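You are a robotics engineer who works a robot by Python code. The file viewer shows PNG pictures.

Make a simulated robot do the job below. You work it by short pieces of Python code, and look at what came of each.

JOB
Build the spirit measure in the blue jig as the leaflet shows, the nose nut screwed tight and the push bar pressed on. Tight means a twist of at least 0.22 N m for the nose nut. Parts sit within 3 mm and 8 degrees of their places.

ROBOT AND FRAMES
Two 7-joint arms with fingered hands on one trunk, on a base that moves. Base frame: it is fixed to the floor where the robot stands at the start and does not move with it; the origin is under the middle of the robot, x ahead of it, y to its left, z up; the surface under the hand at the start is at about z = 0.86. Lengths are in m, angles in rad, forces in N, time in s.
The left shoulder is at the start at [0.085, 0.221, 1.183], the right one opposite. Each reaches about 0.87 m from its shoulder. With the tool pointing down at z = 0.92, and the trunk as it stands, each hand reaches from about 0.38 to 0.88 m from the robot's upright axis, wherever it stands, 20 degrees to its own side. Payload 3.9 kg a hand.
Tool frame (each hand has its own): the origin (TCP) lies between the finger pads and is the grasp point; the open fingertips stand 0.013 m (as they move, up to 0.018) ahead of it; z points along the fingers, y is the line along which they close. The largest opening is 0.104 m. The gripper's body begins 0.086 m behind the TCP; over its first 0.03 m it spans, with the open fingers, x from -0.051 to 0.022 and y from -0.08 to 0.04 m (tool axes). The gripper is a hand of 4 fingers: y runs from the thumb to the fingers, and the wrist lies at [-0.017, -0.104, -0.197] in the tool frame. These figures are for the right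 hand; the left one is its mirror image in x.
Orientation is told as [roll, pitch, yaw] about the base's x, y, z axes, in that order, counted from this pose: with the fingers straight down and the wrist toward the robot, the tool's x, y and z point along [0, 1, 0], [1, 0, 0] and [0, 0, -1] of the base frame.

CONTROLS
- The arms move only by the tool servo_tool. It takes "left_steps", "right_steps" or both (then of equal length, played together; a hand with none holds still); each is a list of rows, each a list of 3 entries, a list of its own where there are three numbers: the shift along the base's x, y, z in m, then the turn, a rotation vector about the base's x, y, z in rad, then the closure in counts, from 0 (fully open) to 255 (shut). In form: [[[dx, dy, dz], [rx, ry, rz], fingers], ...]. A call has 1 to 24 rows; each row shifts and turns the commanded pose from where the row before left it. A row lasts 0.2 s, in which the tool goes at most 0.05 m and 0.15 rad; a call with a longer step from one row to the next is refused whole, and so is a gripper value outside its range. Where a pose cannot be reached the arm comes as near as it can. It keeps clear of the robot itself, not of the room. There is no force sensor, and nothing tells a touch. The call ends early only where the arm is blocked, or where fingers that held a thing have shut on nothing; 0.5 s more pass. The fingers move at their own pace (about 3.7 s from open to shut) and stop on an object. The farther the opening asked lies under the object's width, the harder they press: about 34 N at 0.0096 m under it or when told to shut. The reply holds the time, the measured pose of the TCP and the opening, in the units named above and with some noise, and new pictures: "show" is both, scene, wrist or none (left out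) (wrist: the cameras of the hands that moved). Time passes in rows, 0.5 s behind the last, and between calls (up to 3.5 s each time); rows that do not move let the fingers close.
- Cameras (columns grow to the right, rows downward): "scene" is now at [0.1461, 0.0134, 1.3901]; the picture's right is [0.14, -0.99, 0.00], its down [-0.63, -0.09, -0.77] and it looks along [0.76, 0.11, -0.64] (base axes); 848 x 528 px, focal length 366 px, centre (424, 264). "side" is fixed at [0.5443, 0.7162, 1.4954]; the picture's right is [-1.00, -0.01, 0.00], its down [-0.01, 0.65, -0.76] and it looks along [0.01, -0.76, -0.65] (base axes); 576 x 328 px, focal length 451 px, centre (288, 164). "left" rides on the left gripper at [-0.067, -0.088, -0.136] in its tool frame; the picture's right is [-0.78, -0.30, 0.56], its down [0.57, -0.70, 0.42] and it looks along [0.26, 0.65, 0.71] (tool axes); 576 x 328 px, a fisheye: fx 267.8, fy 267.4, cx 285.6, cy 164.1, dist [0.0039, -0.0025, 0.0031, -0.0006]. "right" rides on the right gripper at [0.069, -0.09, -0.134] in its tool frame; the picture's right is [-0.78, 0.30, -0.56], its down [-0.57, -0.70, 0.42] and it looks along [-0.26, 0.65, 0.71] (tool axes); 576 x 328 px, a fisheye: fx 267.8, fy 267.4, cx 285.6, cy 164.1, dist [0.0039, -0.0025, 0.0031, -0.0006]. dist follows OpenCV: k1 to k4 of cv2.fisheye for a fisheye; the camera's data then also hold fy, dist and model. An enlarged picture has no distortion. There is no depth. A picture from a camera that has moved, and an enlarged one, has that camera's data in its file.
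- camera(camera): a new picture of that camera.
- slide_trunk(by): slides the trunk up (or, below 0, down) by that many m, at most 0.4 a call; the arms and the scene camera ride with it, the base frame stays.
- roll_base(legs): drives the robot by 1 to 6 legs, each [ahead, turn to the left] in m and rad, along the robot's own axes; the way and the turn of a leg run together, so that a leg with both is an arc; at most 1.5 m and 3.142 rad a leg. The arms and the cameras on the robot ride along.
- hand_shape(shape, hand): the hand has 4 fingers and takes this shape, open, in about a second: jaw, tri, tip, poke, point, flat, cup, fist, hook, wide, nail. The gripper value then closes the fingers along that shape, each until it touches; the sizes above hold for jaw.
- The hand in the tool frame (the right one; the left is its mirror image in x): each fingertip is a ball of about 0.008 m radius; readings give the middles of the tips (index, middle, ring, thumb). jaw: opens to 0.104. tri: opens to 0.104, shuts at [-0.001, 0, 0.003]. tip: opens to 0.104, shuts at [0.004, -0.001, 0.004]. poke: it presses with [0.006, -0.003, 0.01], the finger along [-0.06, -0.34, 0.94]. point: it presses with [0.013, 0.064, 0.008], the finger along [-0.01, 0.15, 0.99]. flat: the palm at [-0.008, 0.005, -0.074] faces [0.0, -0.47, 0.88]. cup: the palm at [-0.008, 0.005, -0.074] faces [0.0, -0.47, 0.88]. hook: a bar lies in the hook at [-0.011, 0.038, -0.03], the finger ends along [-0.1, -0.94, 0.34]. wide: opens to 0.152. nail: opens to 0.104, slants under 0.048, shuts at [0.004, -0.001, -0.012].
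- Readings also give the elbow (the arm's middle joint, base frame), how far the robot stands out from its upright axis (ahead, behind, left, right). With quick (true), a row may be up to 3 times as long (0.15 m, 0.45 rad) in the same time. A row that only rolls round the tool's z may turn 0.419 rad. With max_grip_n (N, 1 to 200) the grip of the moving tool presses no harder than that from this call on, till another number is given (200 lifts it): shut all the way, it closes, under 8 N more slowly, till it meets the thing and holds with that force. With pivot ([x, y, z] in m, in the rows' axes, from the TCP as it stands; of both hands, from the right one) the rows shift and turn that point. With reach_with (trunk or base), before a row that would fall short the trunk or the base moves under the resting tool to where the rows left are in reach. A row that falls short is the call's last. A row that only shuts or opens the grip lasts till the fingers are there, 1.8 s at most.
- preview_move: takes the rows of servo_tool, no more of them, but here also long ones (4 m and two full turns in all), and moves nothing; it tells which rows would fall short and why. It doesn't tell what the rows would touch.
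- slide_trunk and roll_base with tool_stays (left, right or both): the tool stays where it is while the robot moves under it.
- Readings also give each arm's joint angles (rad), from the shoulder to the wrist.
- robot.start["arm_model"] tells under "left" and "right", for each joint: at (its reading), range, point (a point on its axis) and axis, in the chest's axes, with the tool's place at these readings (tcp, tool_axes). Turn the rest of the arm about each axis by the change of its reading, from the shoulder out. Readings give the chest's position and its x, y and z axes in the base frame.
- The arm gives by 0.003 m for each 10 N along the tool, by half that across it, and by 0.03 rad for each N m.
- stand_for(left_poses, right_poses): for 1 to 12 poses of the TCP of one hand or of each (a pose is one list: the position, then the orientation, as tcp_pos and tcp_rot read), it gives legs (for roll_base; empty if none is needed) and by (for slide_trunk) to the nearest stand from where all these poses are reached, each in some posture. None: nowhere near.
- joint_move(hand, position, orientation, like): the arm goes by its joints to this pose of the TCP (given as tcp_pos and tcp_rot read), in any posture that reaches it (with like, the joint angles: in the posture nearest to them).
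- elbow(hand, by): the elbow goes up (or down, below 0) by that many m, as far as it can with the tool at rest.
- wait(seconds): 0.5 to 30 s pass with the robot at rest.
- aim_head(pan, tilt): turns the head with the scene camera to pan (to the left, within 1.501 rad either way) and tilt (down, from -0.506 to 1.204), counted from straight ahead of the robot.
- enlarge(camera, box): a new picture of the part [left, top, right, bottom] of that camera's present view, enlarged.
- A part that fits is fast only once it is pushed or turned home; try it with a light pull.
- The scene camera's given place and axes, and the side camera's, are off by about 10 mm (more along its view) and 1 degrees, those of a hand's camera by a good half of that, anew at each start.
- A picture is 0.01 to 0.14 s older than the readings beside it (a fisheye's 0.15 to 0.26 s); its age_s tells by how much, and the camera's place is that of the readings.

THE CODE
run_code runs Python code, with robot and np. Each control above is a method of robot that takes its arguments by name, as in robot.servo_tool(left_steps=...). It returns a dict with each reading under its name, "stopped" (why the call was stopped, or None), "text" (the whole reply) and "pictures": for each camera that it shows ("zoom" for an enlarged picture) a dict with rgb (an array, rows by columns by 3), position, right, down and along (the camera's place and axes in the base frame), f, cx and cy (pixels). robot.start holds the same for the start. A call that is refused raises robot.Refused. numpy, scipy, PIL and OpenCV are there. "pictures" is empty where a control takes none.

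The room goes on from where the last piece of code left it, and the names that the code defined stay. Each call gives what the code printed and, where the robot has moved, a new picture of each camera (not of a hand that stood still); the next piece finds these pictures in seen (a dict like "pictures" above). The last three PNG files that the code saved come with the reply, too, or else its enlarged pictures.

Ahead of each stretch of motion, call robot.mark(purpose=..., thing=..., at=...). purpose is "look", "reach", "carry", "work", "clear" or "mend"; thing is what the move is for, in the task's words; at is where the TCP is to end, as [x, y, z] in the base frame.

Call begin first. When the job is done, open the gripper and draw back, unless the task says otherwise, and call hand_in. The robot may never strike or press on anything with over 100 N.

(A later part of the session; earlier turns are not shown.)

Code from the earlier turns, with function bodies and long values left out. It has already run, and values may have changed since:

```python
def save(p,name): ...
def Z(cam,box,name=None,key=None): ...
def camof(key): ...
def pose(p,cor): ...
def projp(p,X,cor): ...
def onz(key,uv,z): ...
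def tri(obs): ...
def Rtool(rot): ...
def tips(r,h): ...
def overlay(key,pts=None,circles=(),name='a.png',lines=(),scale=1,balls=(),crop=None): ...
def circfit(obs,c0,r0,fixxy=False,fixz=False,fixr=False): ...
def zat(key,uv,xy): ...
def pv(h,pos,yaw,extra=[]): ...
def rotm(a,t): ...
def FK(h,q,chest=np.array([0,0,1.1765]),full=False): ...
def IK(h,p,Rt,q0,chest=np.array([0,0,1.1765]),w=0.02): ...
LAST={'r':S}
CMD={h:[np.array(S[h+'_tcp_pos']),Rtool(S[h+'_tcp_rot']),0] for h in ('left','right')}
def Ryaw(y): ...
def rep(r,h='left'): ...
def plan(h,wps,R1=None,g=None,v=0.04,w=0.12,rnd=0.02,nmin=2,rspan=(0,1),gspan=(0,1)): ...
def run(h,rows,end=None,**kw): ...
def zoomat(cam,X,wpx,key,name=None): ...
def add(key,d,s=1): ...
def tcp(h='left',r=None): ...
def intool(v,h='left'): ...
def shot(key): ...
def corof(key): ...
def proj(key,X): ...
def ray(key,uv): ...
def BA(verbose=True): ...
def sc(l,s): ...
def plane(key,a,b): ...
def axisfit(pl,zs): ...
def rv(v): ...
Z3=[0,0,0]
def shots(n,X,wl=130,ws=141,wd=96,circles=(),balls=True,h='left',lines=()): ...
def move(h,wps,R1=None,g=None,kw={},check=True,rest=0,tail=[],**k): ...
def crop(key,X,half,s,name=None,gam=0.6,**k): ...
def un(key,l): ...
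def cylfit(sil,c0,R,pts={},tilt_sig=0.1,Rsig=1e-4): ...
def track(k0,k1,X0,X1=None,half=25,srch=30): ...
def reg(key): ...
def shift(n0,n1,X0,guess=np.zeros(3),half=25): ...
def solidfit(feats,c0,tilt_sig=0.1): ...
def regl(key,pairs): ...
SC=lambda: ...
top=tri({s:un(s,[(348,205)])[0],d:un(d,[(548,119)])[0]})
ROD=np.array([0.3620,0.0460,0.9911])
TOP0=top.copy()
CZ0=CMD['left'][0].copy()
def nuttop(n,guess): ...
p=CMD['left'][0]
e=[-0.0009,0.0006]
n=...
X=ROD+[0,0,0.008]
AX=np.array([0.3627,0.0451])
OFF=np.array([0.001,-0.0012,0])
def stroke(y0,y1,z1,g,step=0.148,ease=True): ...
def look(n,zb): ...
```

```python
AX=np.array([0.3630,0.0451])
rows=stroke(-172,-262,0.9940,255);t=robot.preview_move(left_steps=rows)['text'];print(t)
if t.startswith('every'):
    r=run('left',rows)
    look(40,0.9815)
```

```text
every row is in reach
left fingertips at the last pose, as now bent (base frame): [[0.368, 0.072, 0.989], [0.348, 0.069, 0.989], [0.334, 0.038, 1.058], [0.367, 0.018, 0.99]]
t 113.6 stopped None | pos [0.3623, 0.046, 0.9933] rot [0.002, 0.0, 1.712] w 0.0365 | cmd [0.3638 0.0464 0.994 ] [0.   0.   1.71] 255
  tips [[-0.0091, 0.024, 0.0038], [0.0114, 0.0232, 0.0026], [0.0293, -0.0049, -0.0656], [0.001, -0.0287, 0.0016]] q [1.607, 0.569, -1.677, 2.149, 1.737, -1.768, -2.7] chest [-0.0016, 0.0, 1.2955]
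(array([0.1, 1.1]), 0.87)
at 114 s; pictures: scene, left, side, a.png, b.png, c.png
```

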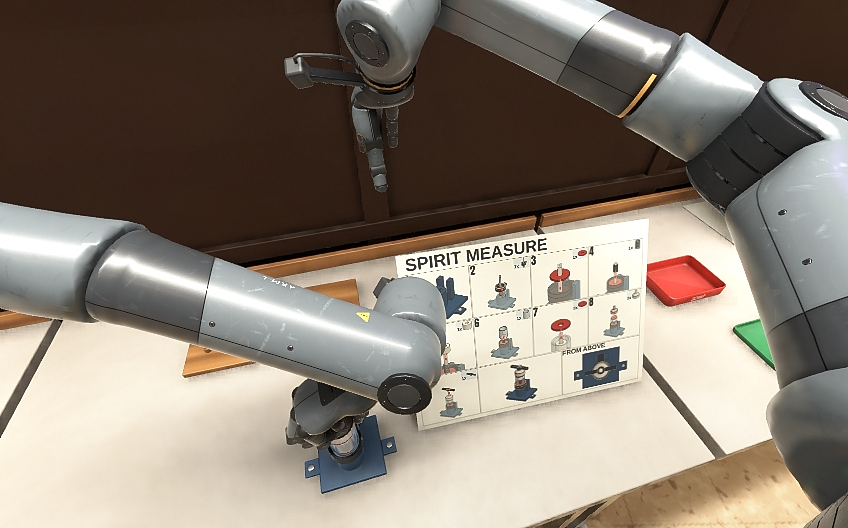

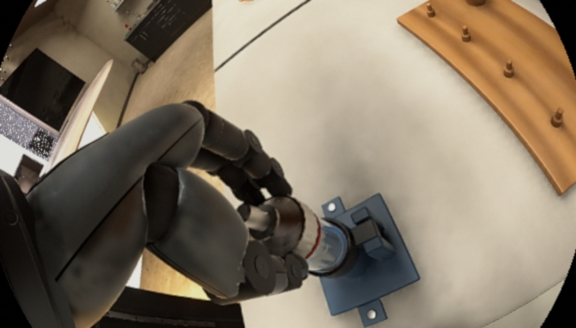

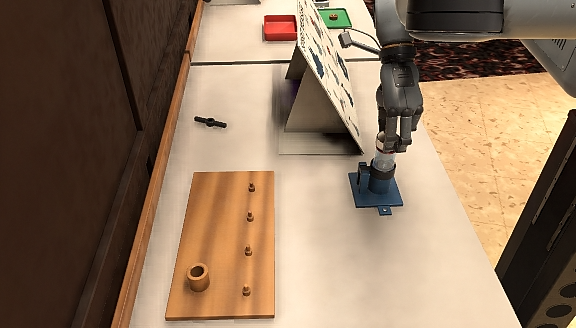

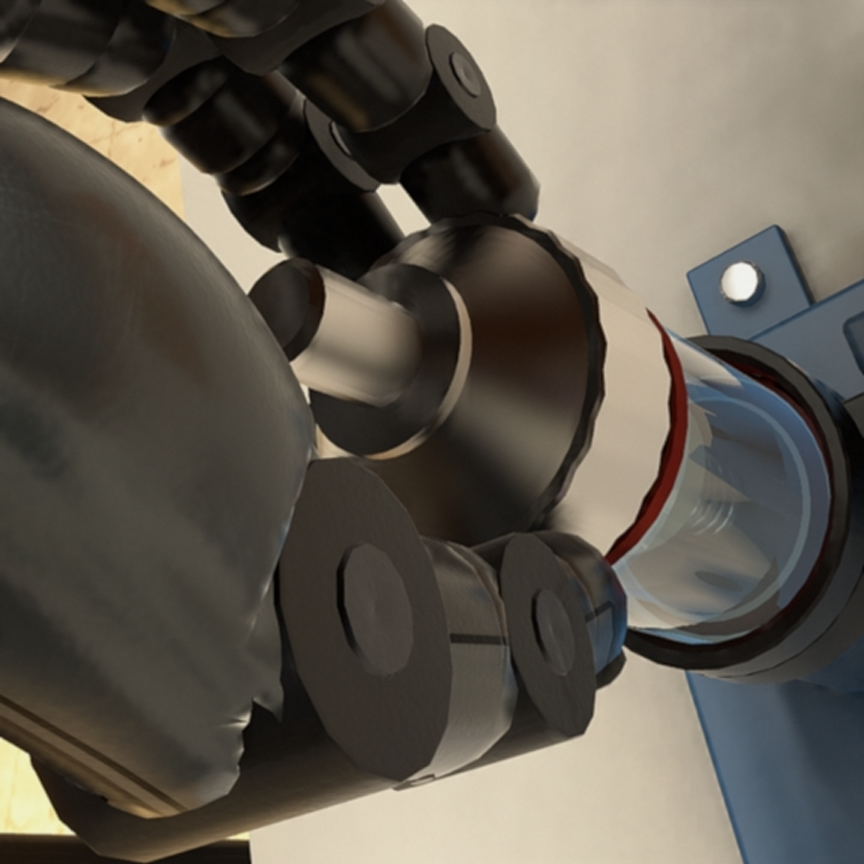

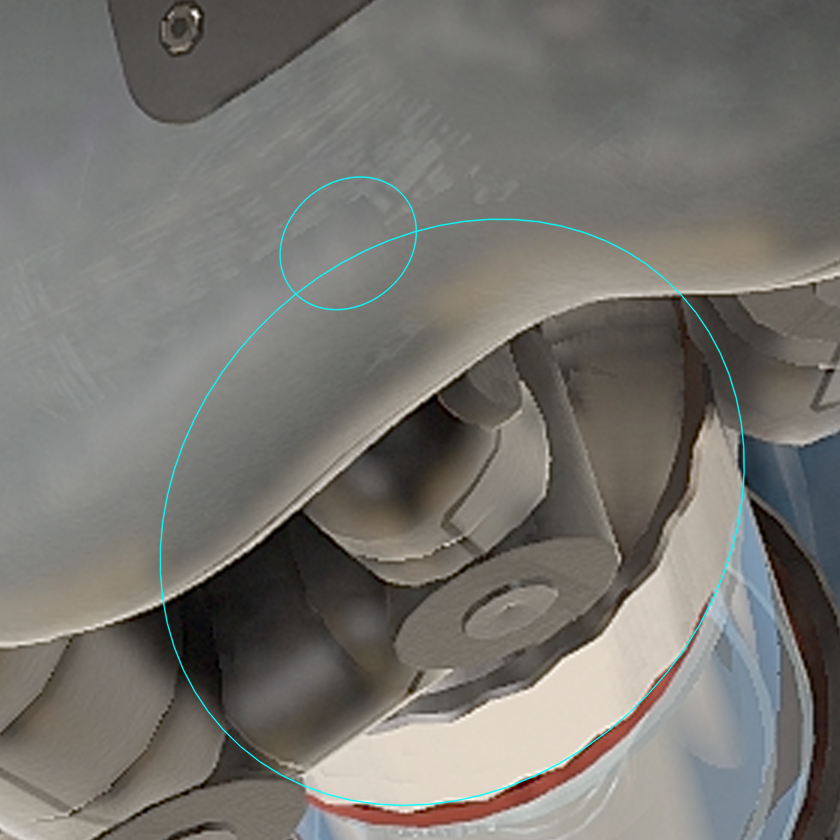

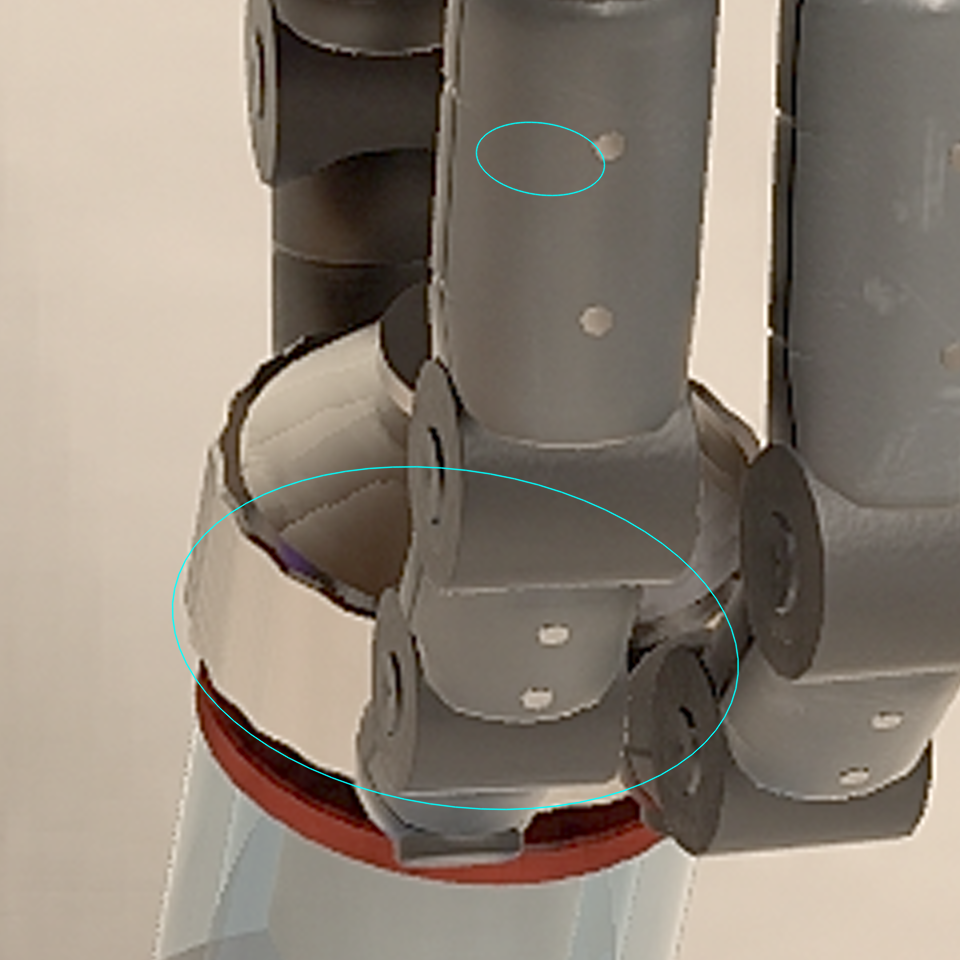

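```python
def roll(deg,g,shift0=Z3,shift1=Z3,step=0.3):
    tot=np.radians(deg);sg=np.sign(tot);mid=abs(tot)-0.28;n=int(np.ceil(mid/step))
    return [[list(map(float,shift0)),[0,0,float(sg*0.14)],g]]+[[Z3,[0,0,float(sg*mid/n)],g]]*n+[[list(map(float,shift1)),[0,0,float(sg*0.14)],g]]
p=CMD['left'][0]
rows=[[Z3,Z3,122]]+roll(180,122,[AX[0]-p[0],AX[1]-p[1],0],step=0.33)
t=robot.preview_move(left_steps=rows)['text'];print(t)
if t.startswith('every'):
    r=run('left',rows)
    t=nuttop(41,np.array([ROD[0],ROD[1],1.0272]));print(t,t[2]-0.0458)
    look(41,t[2]-0.0458)
```

```text
every row is in reach
left fingertips at the last pose, as now bent (base frame): [[0.356, 0.02, 0.989], [0.376, 0.023, 0.99], [0.391, 0.053, 1.058], [0.359, 0.074, 0.991]]
t 117.6 stopped None | pos [0.3615, 0.0465, 0.9943] rot [0.0, -0.001, -1.427] w 0.0536 | cmd [0.363  0.0451 0.994 ] [ 0.     0.    -1.431] 122
  tips [[-0.0095, 0.0332, 0.0038], [0.0117, 0.0349, 0.0038], [0.0299, -0.007, -0.0535], [-0.0001, -0.0357, 0.0027]] q [1.459, 1.318, -1.895, 2.51, 1.049, -0.438, 0.225] chest [-0.0005, 0.0002, 1.2948]
s 0.78 d 0.77 {'s41_A': array([ 0.1, -0.3]), 'd41_A': array([0.2, 0.1])}
[0.3622 0.0463 1.0277] 0.9819044227753241
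(array([0. , 1.2]), 0.95)
at 118 s; pictures: scene, left, side, a.png, b.png, c.png
```

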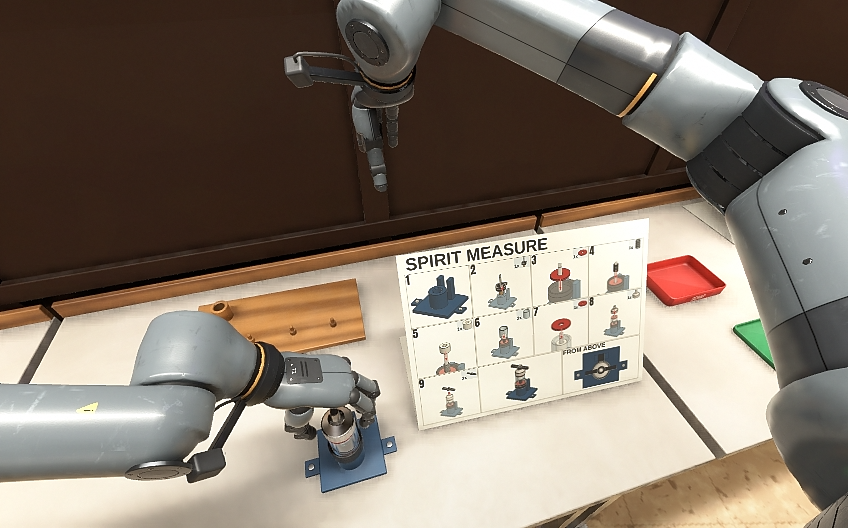

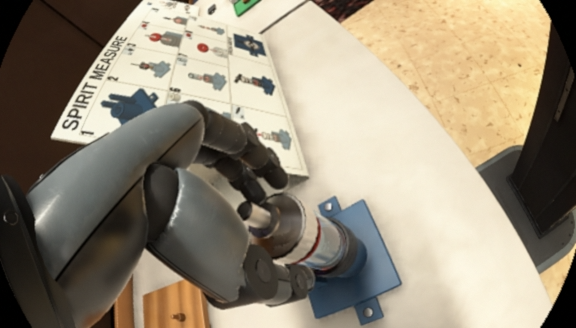

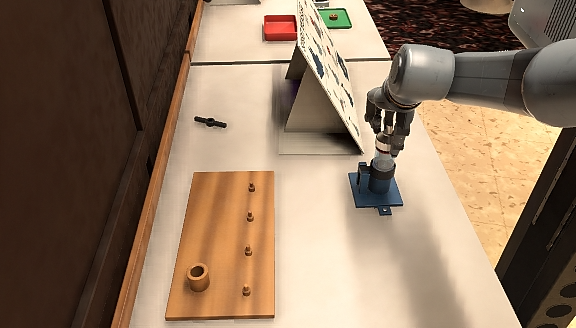

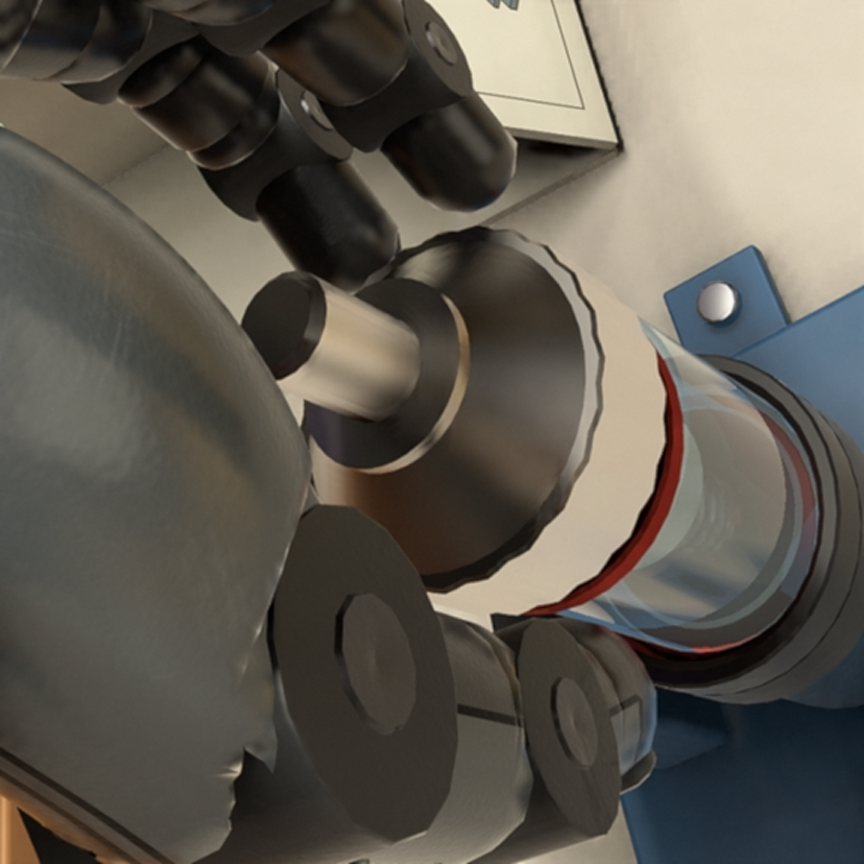

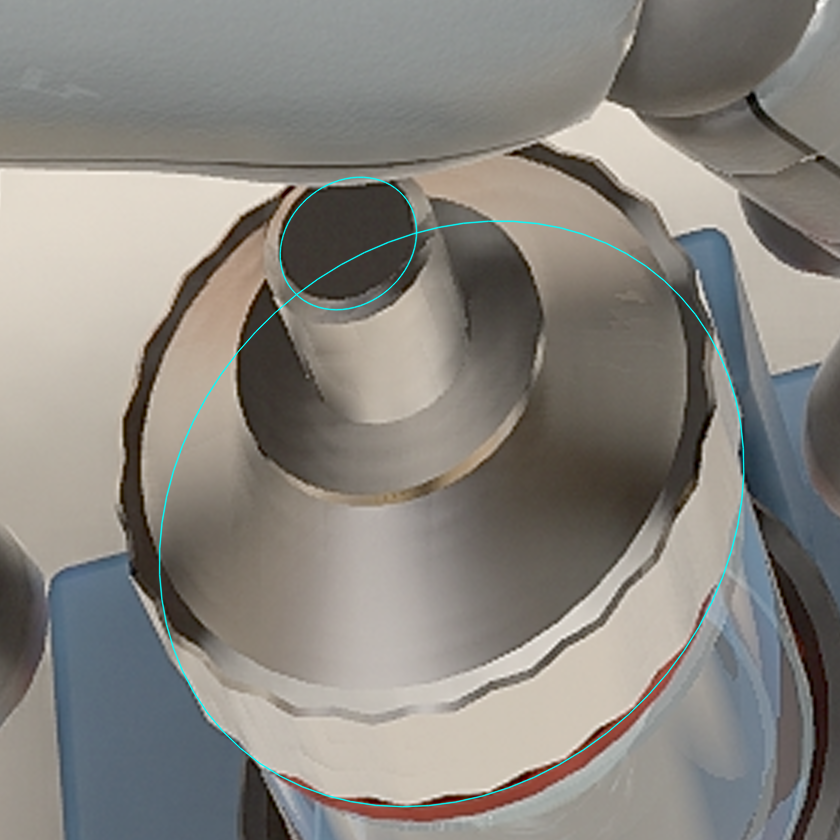

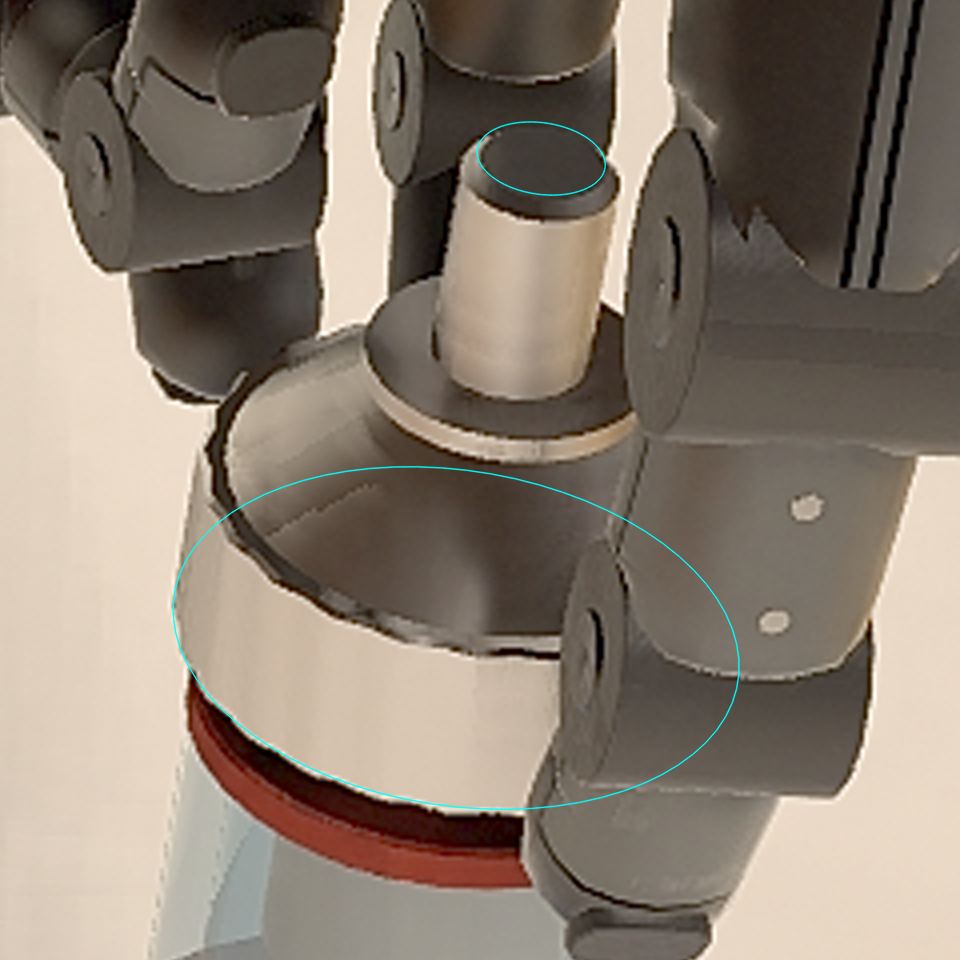

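```python
NH=[0.9828,0.9819]
def cycle(n,deg=180,back=180,feed=0.0009,grip=12):
    robot.mark(purpose='work',thing='nose nut',at=[AX[0],AX[1],float(CMD['left'][0][2]-feed)])
    rows=[[Z3,Z3,255]]+roll(-deg,255,[0,0,-feed*0.6],[0,0,-feed*0.4],step=0.25)
    t=robot.preview_move(left_steps=rows)['text']
    if not t.startswith('every'): raise RuntimeError(t)
    r=run('left',rows,max_grip_n=grip)
    zoomat('left',[ROD[0],ROD[1],NH[-1]+0.015],150,f'l{n}_E')
    if r['stopped']: raise RuntimeError('stopped')
    rows=[[Z3,Z3,124]]+roll(back,124,step=0.33)
    t=robot.preview_move(left_steps=rows)['text']
    if not t.startswith('every'): raise RuntimeError(t)
    r=run('left',rows)
    t=nuttop(n,np.array([ROD[0],ROD[1],NH[-1]+0.0458-feed]));NH.append(round(float(t[2]-0.0458),4));print(t,NH)
cycle(42,188,180)
look(42,NH[-1]);overlay('l42_E',scale=1.5);
```

```text
t 122.0 stopped None | pos [0.3614, 0.0449, 0.9921] rot [0.009, -0.003, 1.568] w 0.0345 | cmd [0.363  0.0451 0.9931] [0.    0.    1.571] 255
  tips [[-0.0091, 0.0246, 0.0035], [0.0115, 0.0252, 0.0039], [0.0301, -0.0046, -0.0645], [-0.0013, -0.027, 0.0034]] q [1.662, 0.553, -1.728, 2.183, 1.689, -1.735, -2.794] chest [0.0002, 0.0004, 1.2971]
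t 125.8 stopped None | pos [0.3615, 0.045, 0.9922] rot [0.004, 0.005, -1.569] w 0.0535 | cmd [0.363  0.0451 0.9931] [ 0.     0.    -1.571] 124
  tips [[-0.0099, 0.035, 0.0039], [0.011, 0.0336, 0.0042], [0.029, -0.007, -0.0537], [-0.0001, -0.035, 0.0023]] q [1.707, 1.234, -2.087, 2.468, 1.325, -0.316, -0.037] chest [0.0001, 0.0004, 1.2974]
s 0.64 d 0.43 {'s42_A': array([-0.3,  0.7]), 'd42_A': array([-0.4, -0.3])}
[0.3619 0.0462 1.0272] [0.9828, 0.9819, 0.9814]
(array([-0. ,  1.1]), 0.94)
at 126 s; pictures: scene, left, side, b.png, c.png, a.png
```

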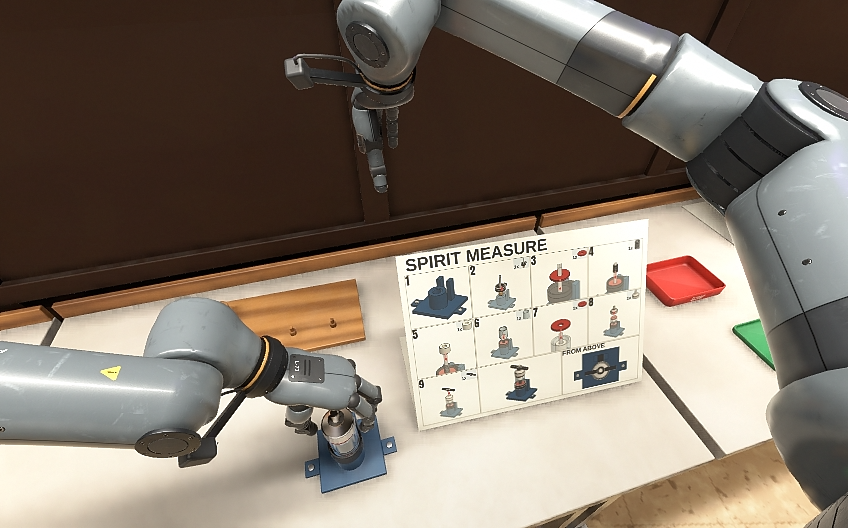

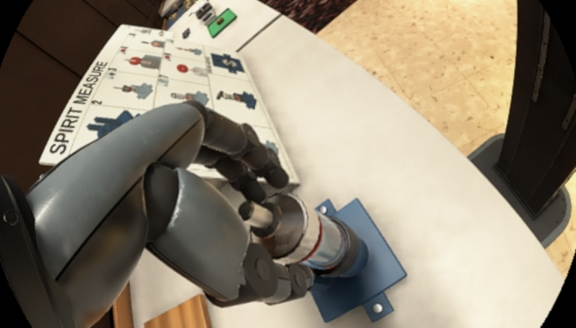

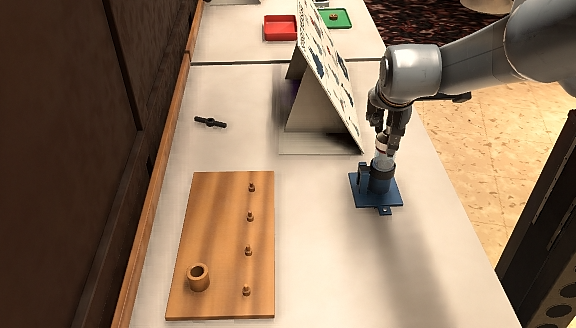

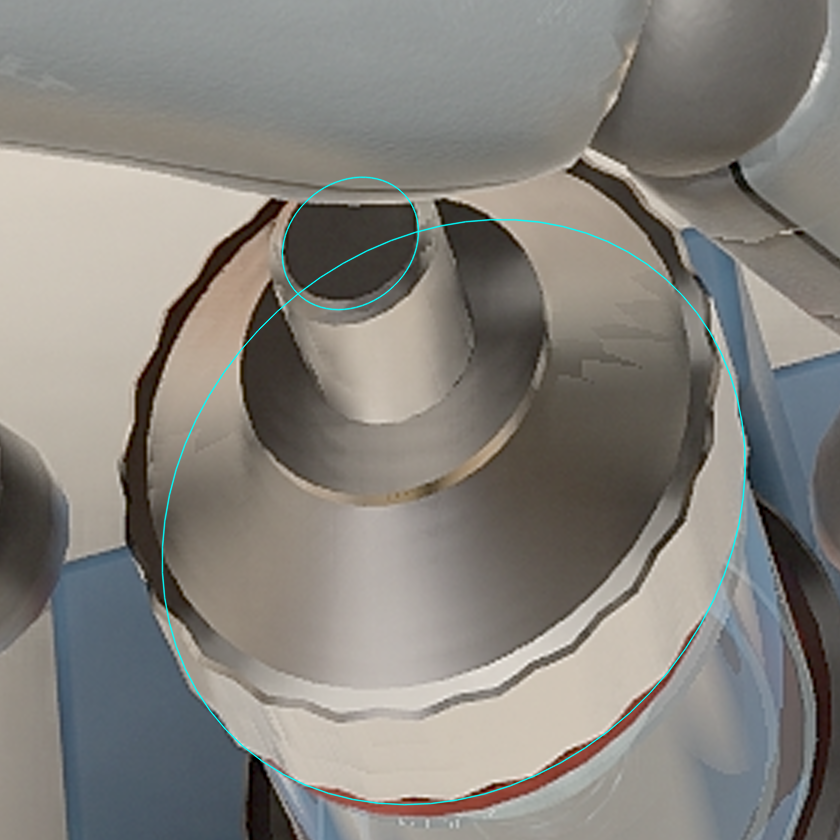

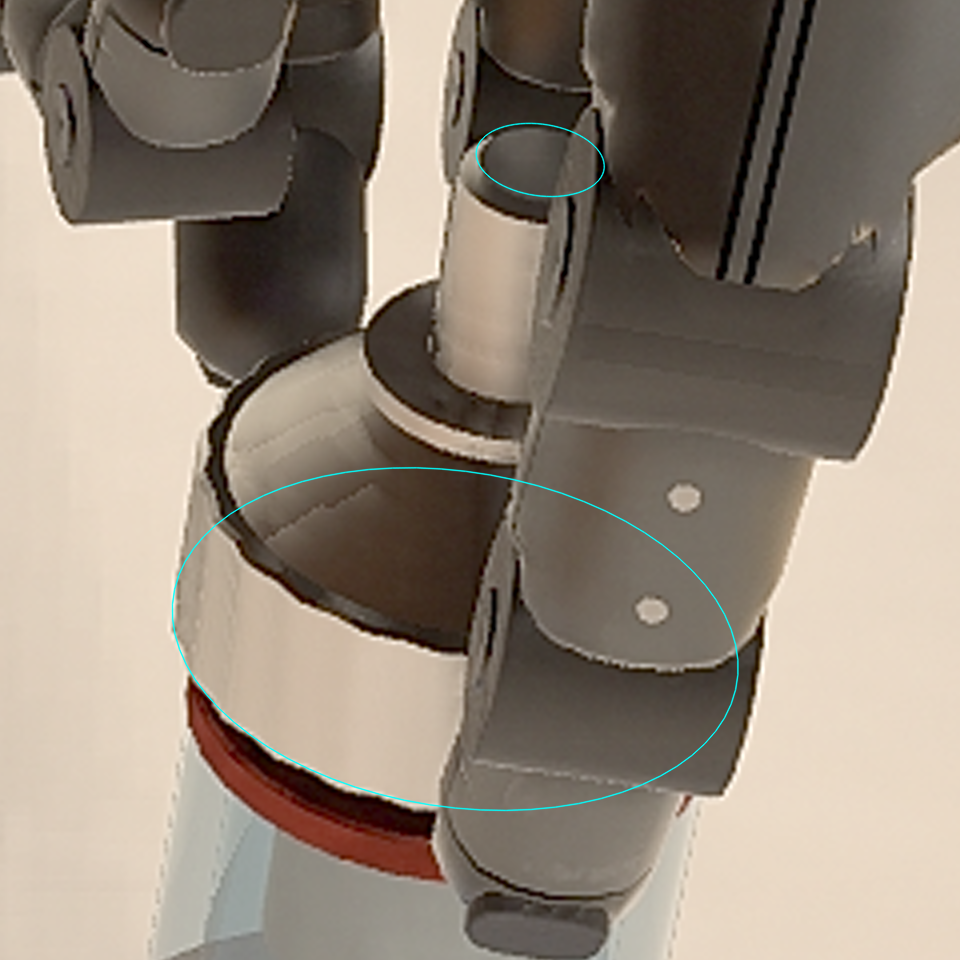

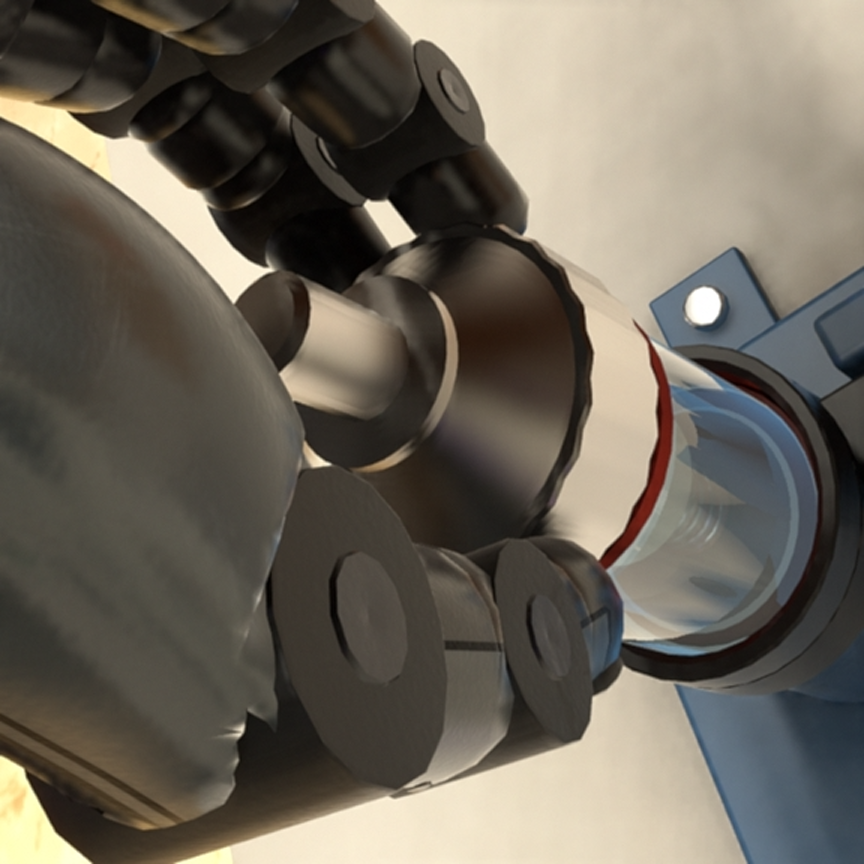

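```python
C42=np.array([0.3621,0.0462,0.9813+0.0275])
def nuttop(n,guess):
    gs=guess-[0,0,0.0458-0.0275];dl=gs-C42
    zoomat('scene',guess-[0,0,.03],141,f's{n}_A');zoomat('side',guess-[0,0,.03],96,f'd{n}_A');reg(f's{n}_A');o={}
    for c,off,half in (('s',[-0.008,0,0],30),('d',[0.007,0.003,0],13)):
        k=f'{c}{n}_A';u,q=track(f'{c}42_A',k,C42+off,C42+off+dl,half=half,srch=12)
        o[k]=proj(k,gs)+u-proj(k,C42+off+dl);print(c,round(float(q),2),end=' ')
    return tri(o)+[0,0,0.0458-0.0275]
NH[-1]=0.9813
for n in range(43,47):
    cycle(n,feed=0.000625)
    if NH[-2]-NH[-1]<0.0003: break
look(n,NH[-1]);overlay(f'l{n}_E',scale=1.5);
```

```text
t 130.1 stopped None | pos [0.363, 0.0454, 0.992] rot [0.003, 0.0, 1.572] w 0.0351 | cmd [0.363  0.0451 0.9925] [0.    0.    1.571] 255
  tips [[-0.0087, 0.0247, 0.0039], [0.0111, 0.0253, 0.0045], [0.03, -0.0042, -0.0655], [-0.0003, -0.0289, 0.002]] q [1.686, 0.548, -1.754, 2.183, 1.695, -1.703, -2.789] chest [0.0012, -0.001, 1.2977]
t 134.1 stopped None | pos [0.3623, 0.0465, 0.9913] rot [0.002, 0.003, -1.564] w 0.0536 | cmd [0.363  0.0451 0.9925] [ 0.     0.    -1.571] 124
  tips [[-0.0103, 0.0339, 0.0033], [0.0105, 0.035, 0.0034], [0.0301, -0.0071, -0.0541], [0.0, -0.036, 0.0033]] q [1.731, 1.229, -2.121, 2.468, 1.311, -0.291, -0.017] chest [0.001, 0.0005, 1.2964]
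s 0.99 d 0.96 [0.3622 0.0462 1.0266] [0.9828, 0.9819, 0.9813, 0.9808]
t 138.5 stopped None | pos [0.3619, 0.0443, 0.9913] rot [0.001, -0.003, 1.575] w 0.0354 | cmd [0.363  0.0451 0.9918] [0.    0.    1.571] 255
  tips [[-0.0092, 0.0238, 0.0038], [0.0109, 0.0247, 0.0042], [0.0293, -0.0045, -0.064], [-0.0007, -0.0282, 0.0023]] q [1.716, 0.538, -1.768, 2.182, 1.716, -1.682, -2.787] chest [0.0009, 0.0004, 1.2961]
t 142.5 stopped None | pos [0.3614, 0.0462, 0.989] rot [-0.004, 0.0, -1.569] w 0.0535 | cmd [0.363  0.0451 0.9918] [ 0.     0.    -1.571] 124
  tips [[-0.0096, 0.0339, 0.0029], [0.0116, 0.0337, 0.0042], [0.0299, -0.0064, -0.054], [-0.0002, -0.0352, 0.003]] q [1.871, 1.159, -2.272, 2.454, 1.279, -0.178, 0.052] chest [0.0009, 0.0007, 1.2966]
s 0.97 d 0.96 [0.3622 0.0461 1.0259] [0.9828, 0.9819, 0.9813, 0.9808, 0.9801]
t 147.0 stopped None | pos [0.3625, 0.0456, 0.9911] rot [-0.001, 0.0, 1.571] w 0.0365 | cmd [0.363  0.0451 0.9912] [0.    0.    1.571] 255
  tips [[-0.0084, 0.0249, 0.0039], [0.0115, 0.0255, 0.0029], [0.031, -0.005, -0.0641], [-0.0005, -0.0281, 0.003]] q [1.728, 0.538, -1.782, 2.185, 1.716, -1.663, -2.793] chest [0.0008, -0.0, 1.2968]
t 151.5 stopped None | pos [0.3624, 0.0453, 0.9909] rot [0.002, -0.001, -1.57] w 0.0533 | cmd [0.363  0.0451 0.9912] [ 0.     0.    -1.571] 124
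  tips [[-0.0093, 0.0346, 0.0037], [0.0113, 0.0337, 0.0042], [0.0298, -0.0069, -0.0543], [0.0, -0.036, 0.0037]] q [2.204, 0.852, -2.482, 2.429, 1.99, 0.124, -0.391] chest [0.0005, 0.0008, 1.2976]
s 0.98 d 0.97 [0.3621 0.0463 1.0252] [0.9828, 0.9819, 0.9813, 0.9808, 0.9801, 0.9794]
t 155.7 stopped None | pos [0.3623, 0.0456, 0.9906] rot [0.002, -0.001, 1.574] w 0.034 | cmd [0.363  0.0451 0.9906] [0.    0.    1.571] 255
  tips [[-0.0087, 0.0237, 0.0038], [0.011, 0.0252, 0.0034], [0.0295, -0.0055, -0.0639], [-0.0001, -0.0276, 0.0029]] q [1.726, 0.532, -1.782, 2.178, 1.723, -1.667, -2.793] chest [0.0005, 0.0005, 1.2973]
t 159.6 stopped None | pos [0.3622, 0.0415, 0.9903] rot [0.0, 0.001, -1.567] w 0.0535 | cmd [0.363  0.0451 0.9906] [ 0.     0.    -1.571] 124
  tips [[-0.0101, 0.0346, 0.004], [0.0106, 0.0341, 0.0037], [0.0295, -0.0069, -0.0543], [0.0008, -0.035, 0.0032]] q [2.215, 0.833, -2.501, 2.429, 1.944, 0.148, -0.34] chest [-0.0003, -0.0025, 1.2989]
s 0.97 d 0.97 [0.3621 0.0455 1.0246] [0.9828, 0.9819, 0.9813, 0.9808, 0.9801, 0.9794, 0.9788]
(array([-1.7,  1.3]), 0.94)
at 160 s; pictures: scene, right, left, side, b.png, c.png, a.png
```

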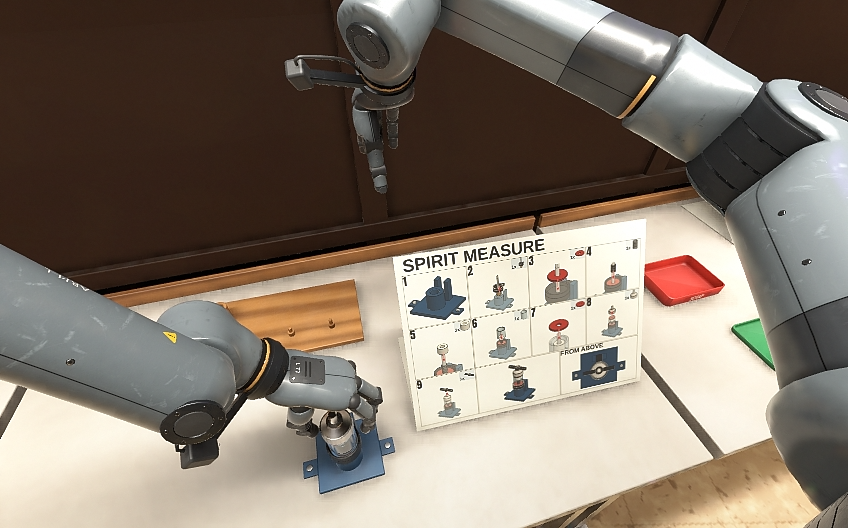

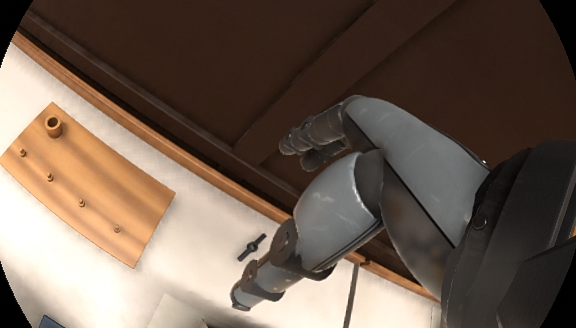

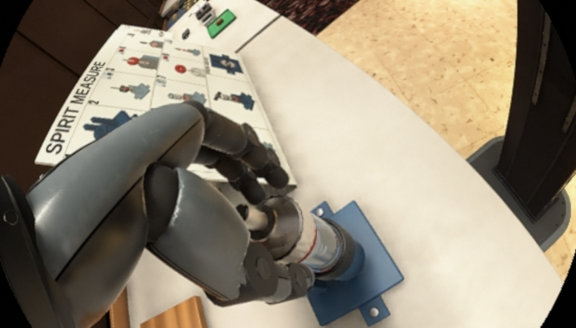

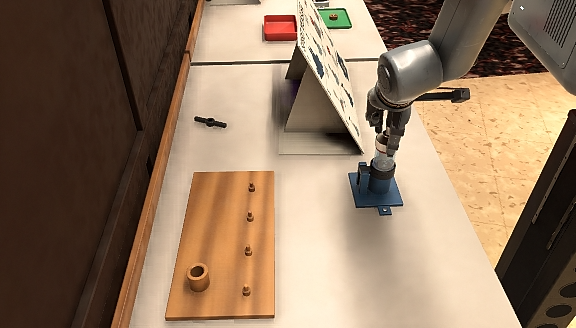

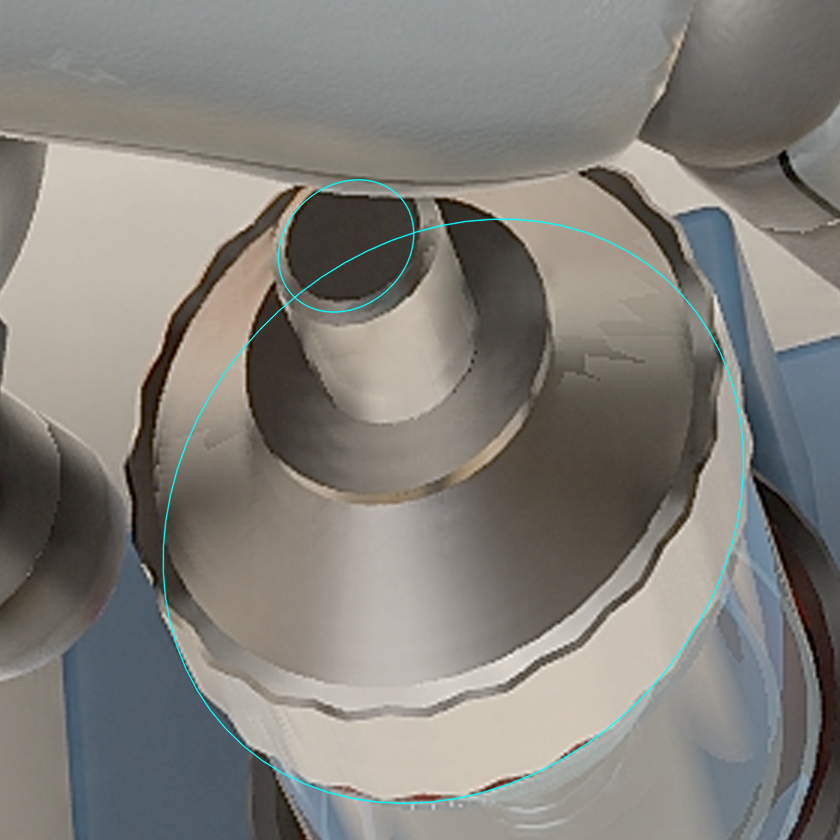

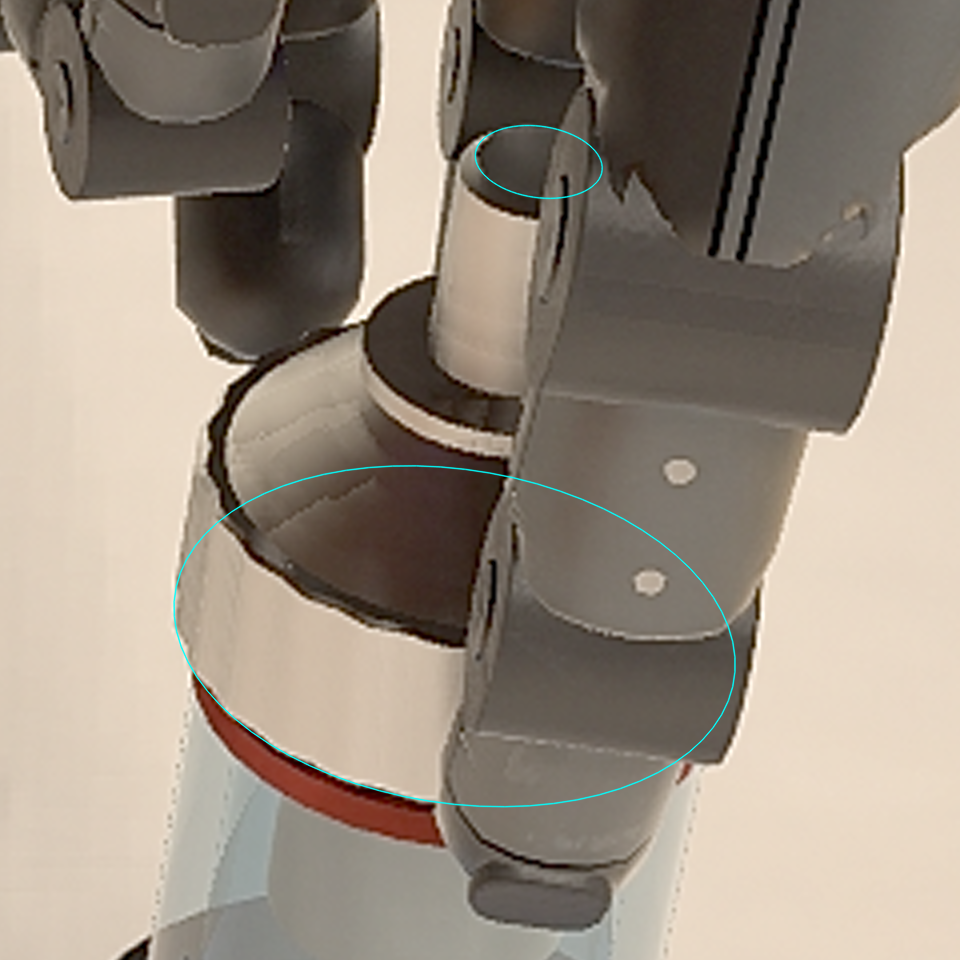

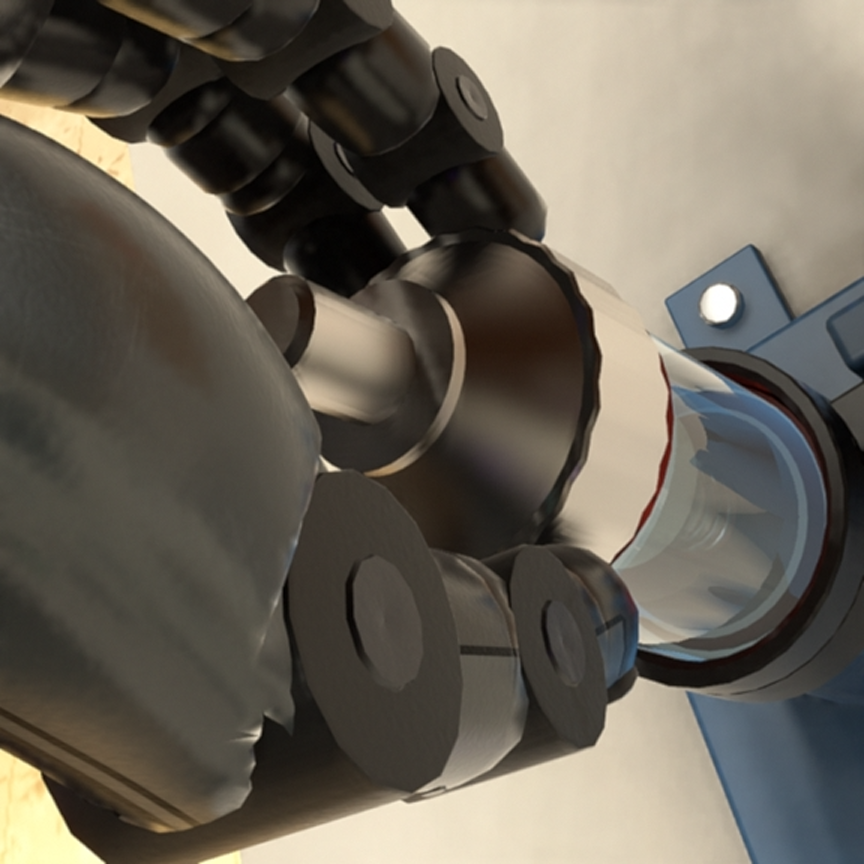

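```python
cycle(47,deg=185,back=165,feed=0.00064)
look(47,NH[-1]);overlay('l47_E',scale=1.5);print(LAST['r']['left_elbow'])
```

```text
t 164.1 stopped None | pos [0.3624, 0.0456, 0.9889] rot [-0.001, -0.003, 1.486] w 0.0337 | cmd [0.363  0.0451 0.99  ] [0.    0.    1.484] 255
  tips [[-0.0085, 0.0233, 0.0044], [0.0119, 0.0227, 0.0032], [0.0303, -0.0048, -0.0642], [-0.0002, -0.0301, 0.0028]] q [1.73, 0.529, -1.798, 2.206, 1.665, -1.669, -2.836] chest [0.0006, -0.0008, 1.2974]
t 167.7 stopped None | pos [0.3622, 0.0434, 0.9902] rot [0.001, 0.003, -1.912] w 0.0536 | cmd [0.363  0.0451 0.99  ] [ 0.    0.   -1.92] 124
  tips [[-0.0109, 0.035, 0.0045], [0.0115, 0.0349, 0.0037], [0.03, -0.0072, -0.0542], [-0.0005, -0.0353, 0.002]] q [1.724, 1.134, -1.946, 2.32, 2.086, -0.487, -0.897] chest [0.0011, -0.0013, 1.2971]
s 0.84 d 0.26 [0.3631 0.0451 1.0253] [0.9828, 0.9819, 0.9813, 0.9808, 0.9801, 0.9794, 0.9788, 0.9795]
(array([-0.3,  1.2]), 0.92)
[0.3048, 0.3969, 1.3971]
at 168 s; pictures: scene, right, left, side, b.png, c.png, a.png
```

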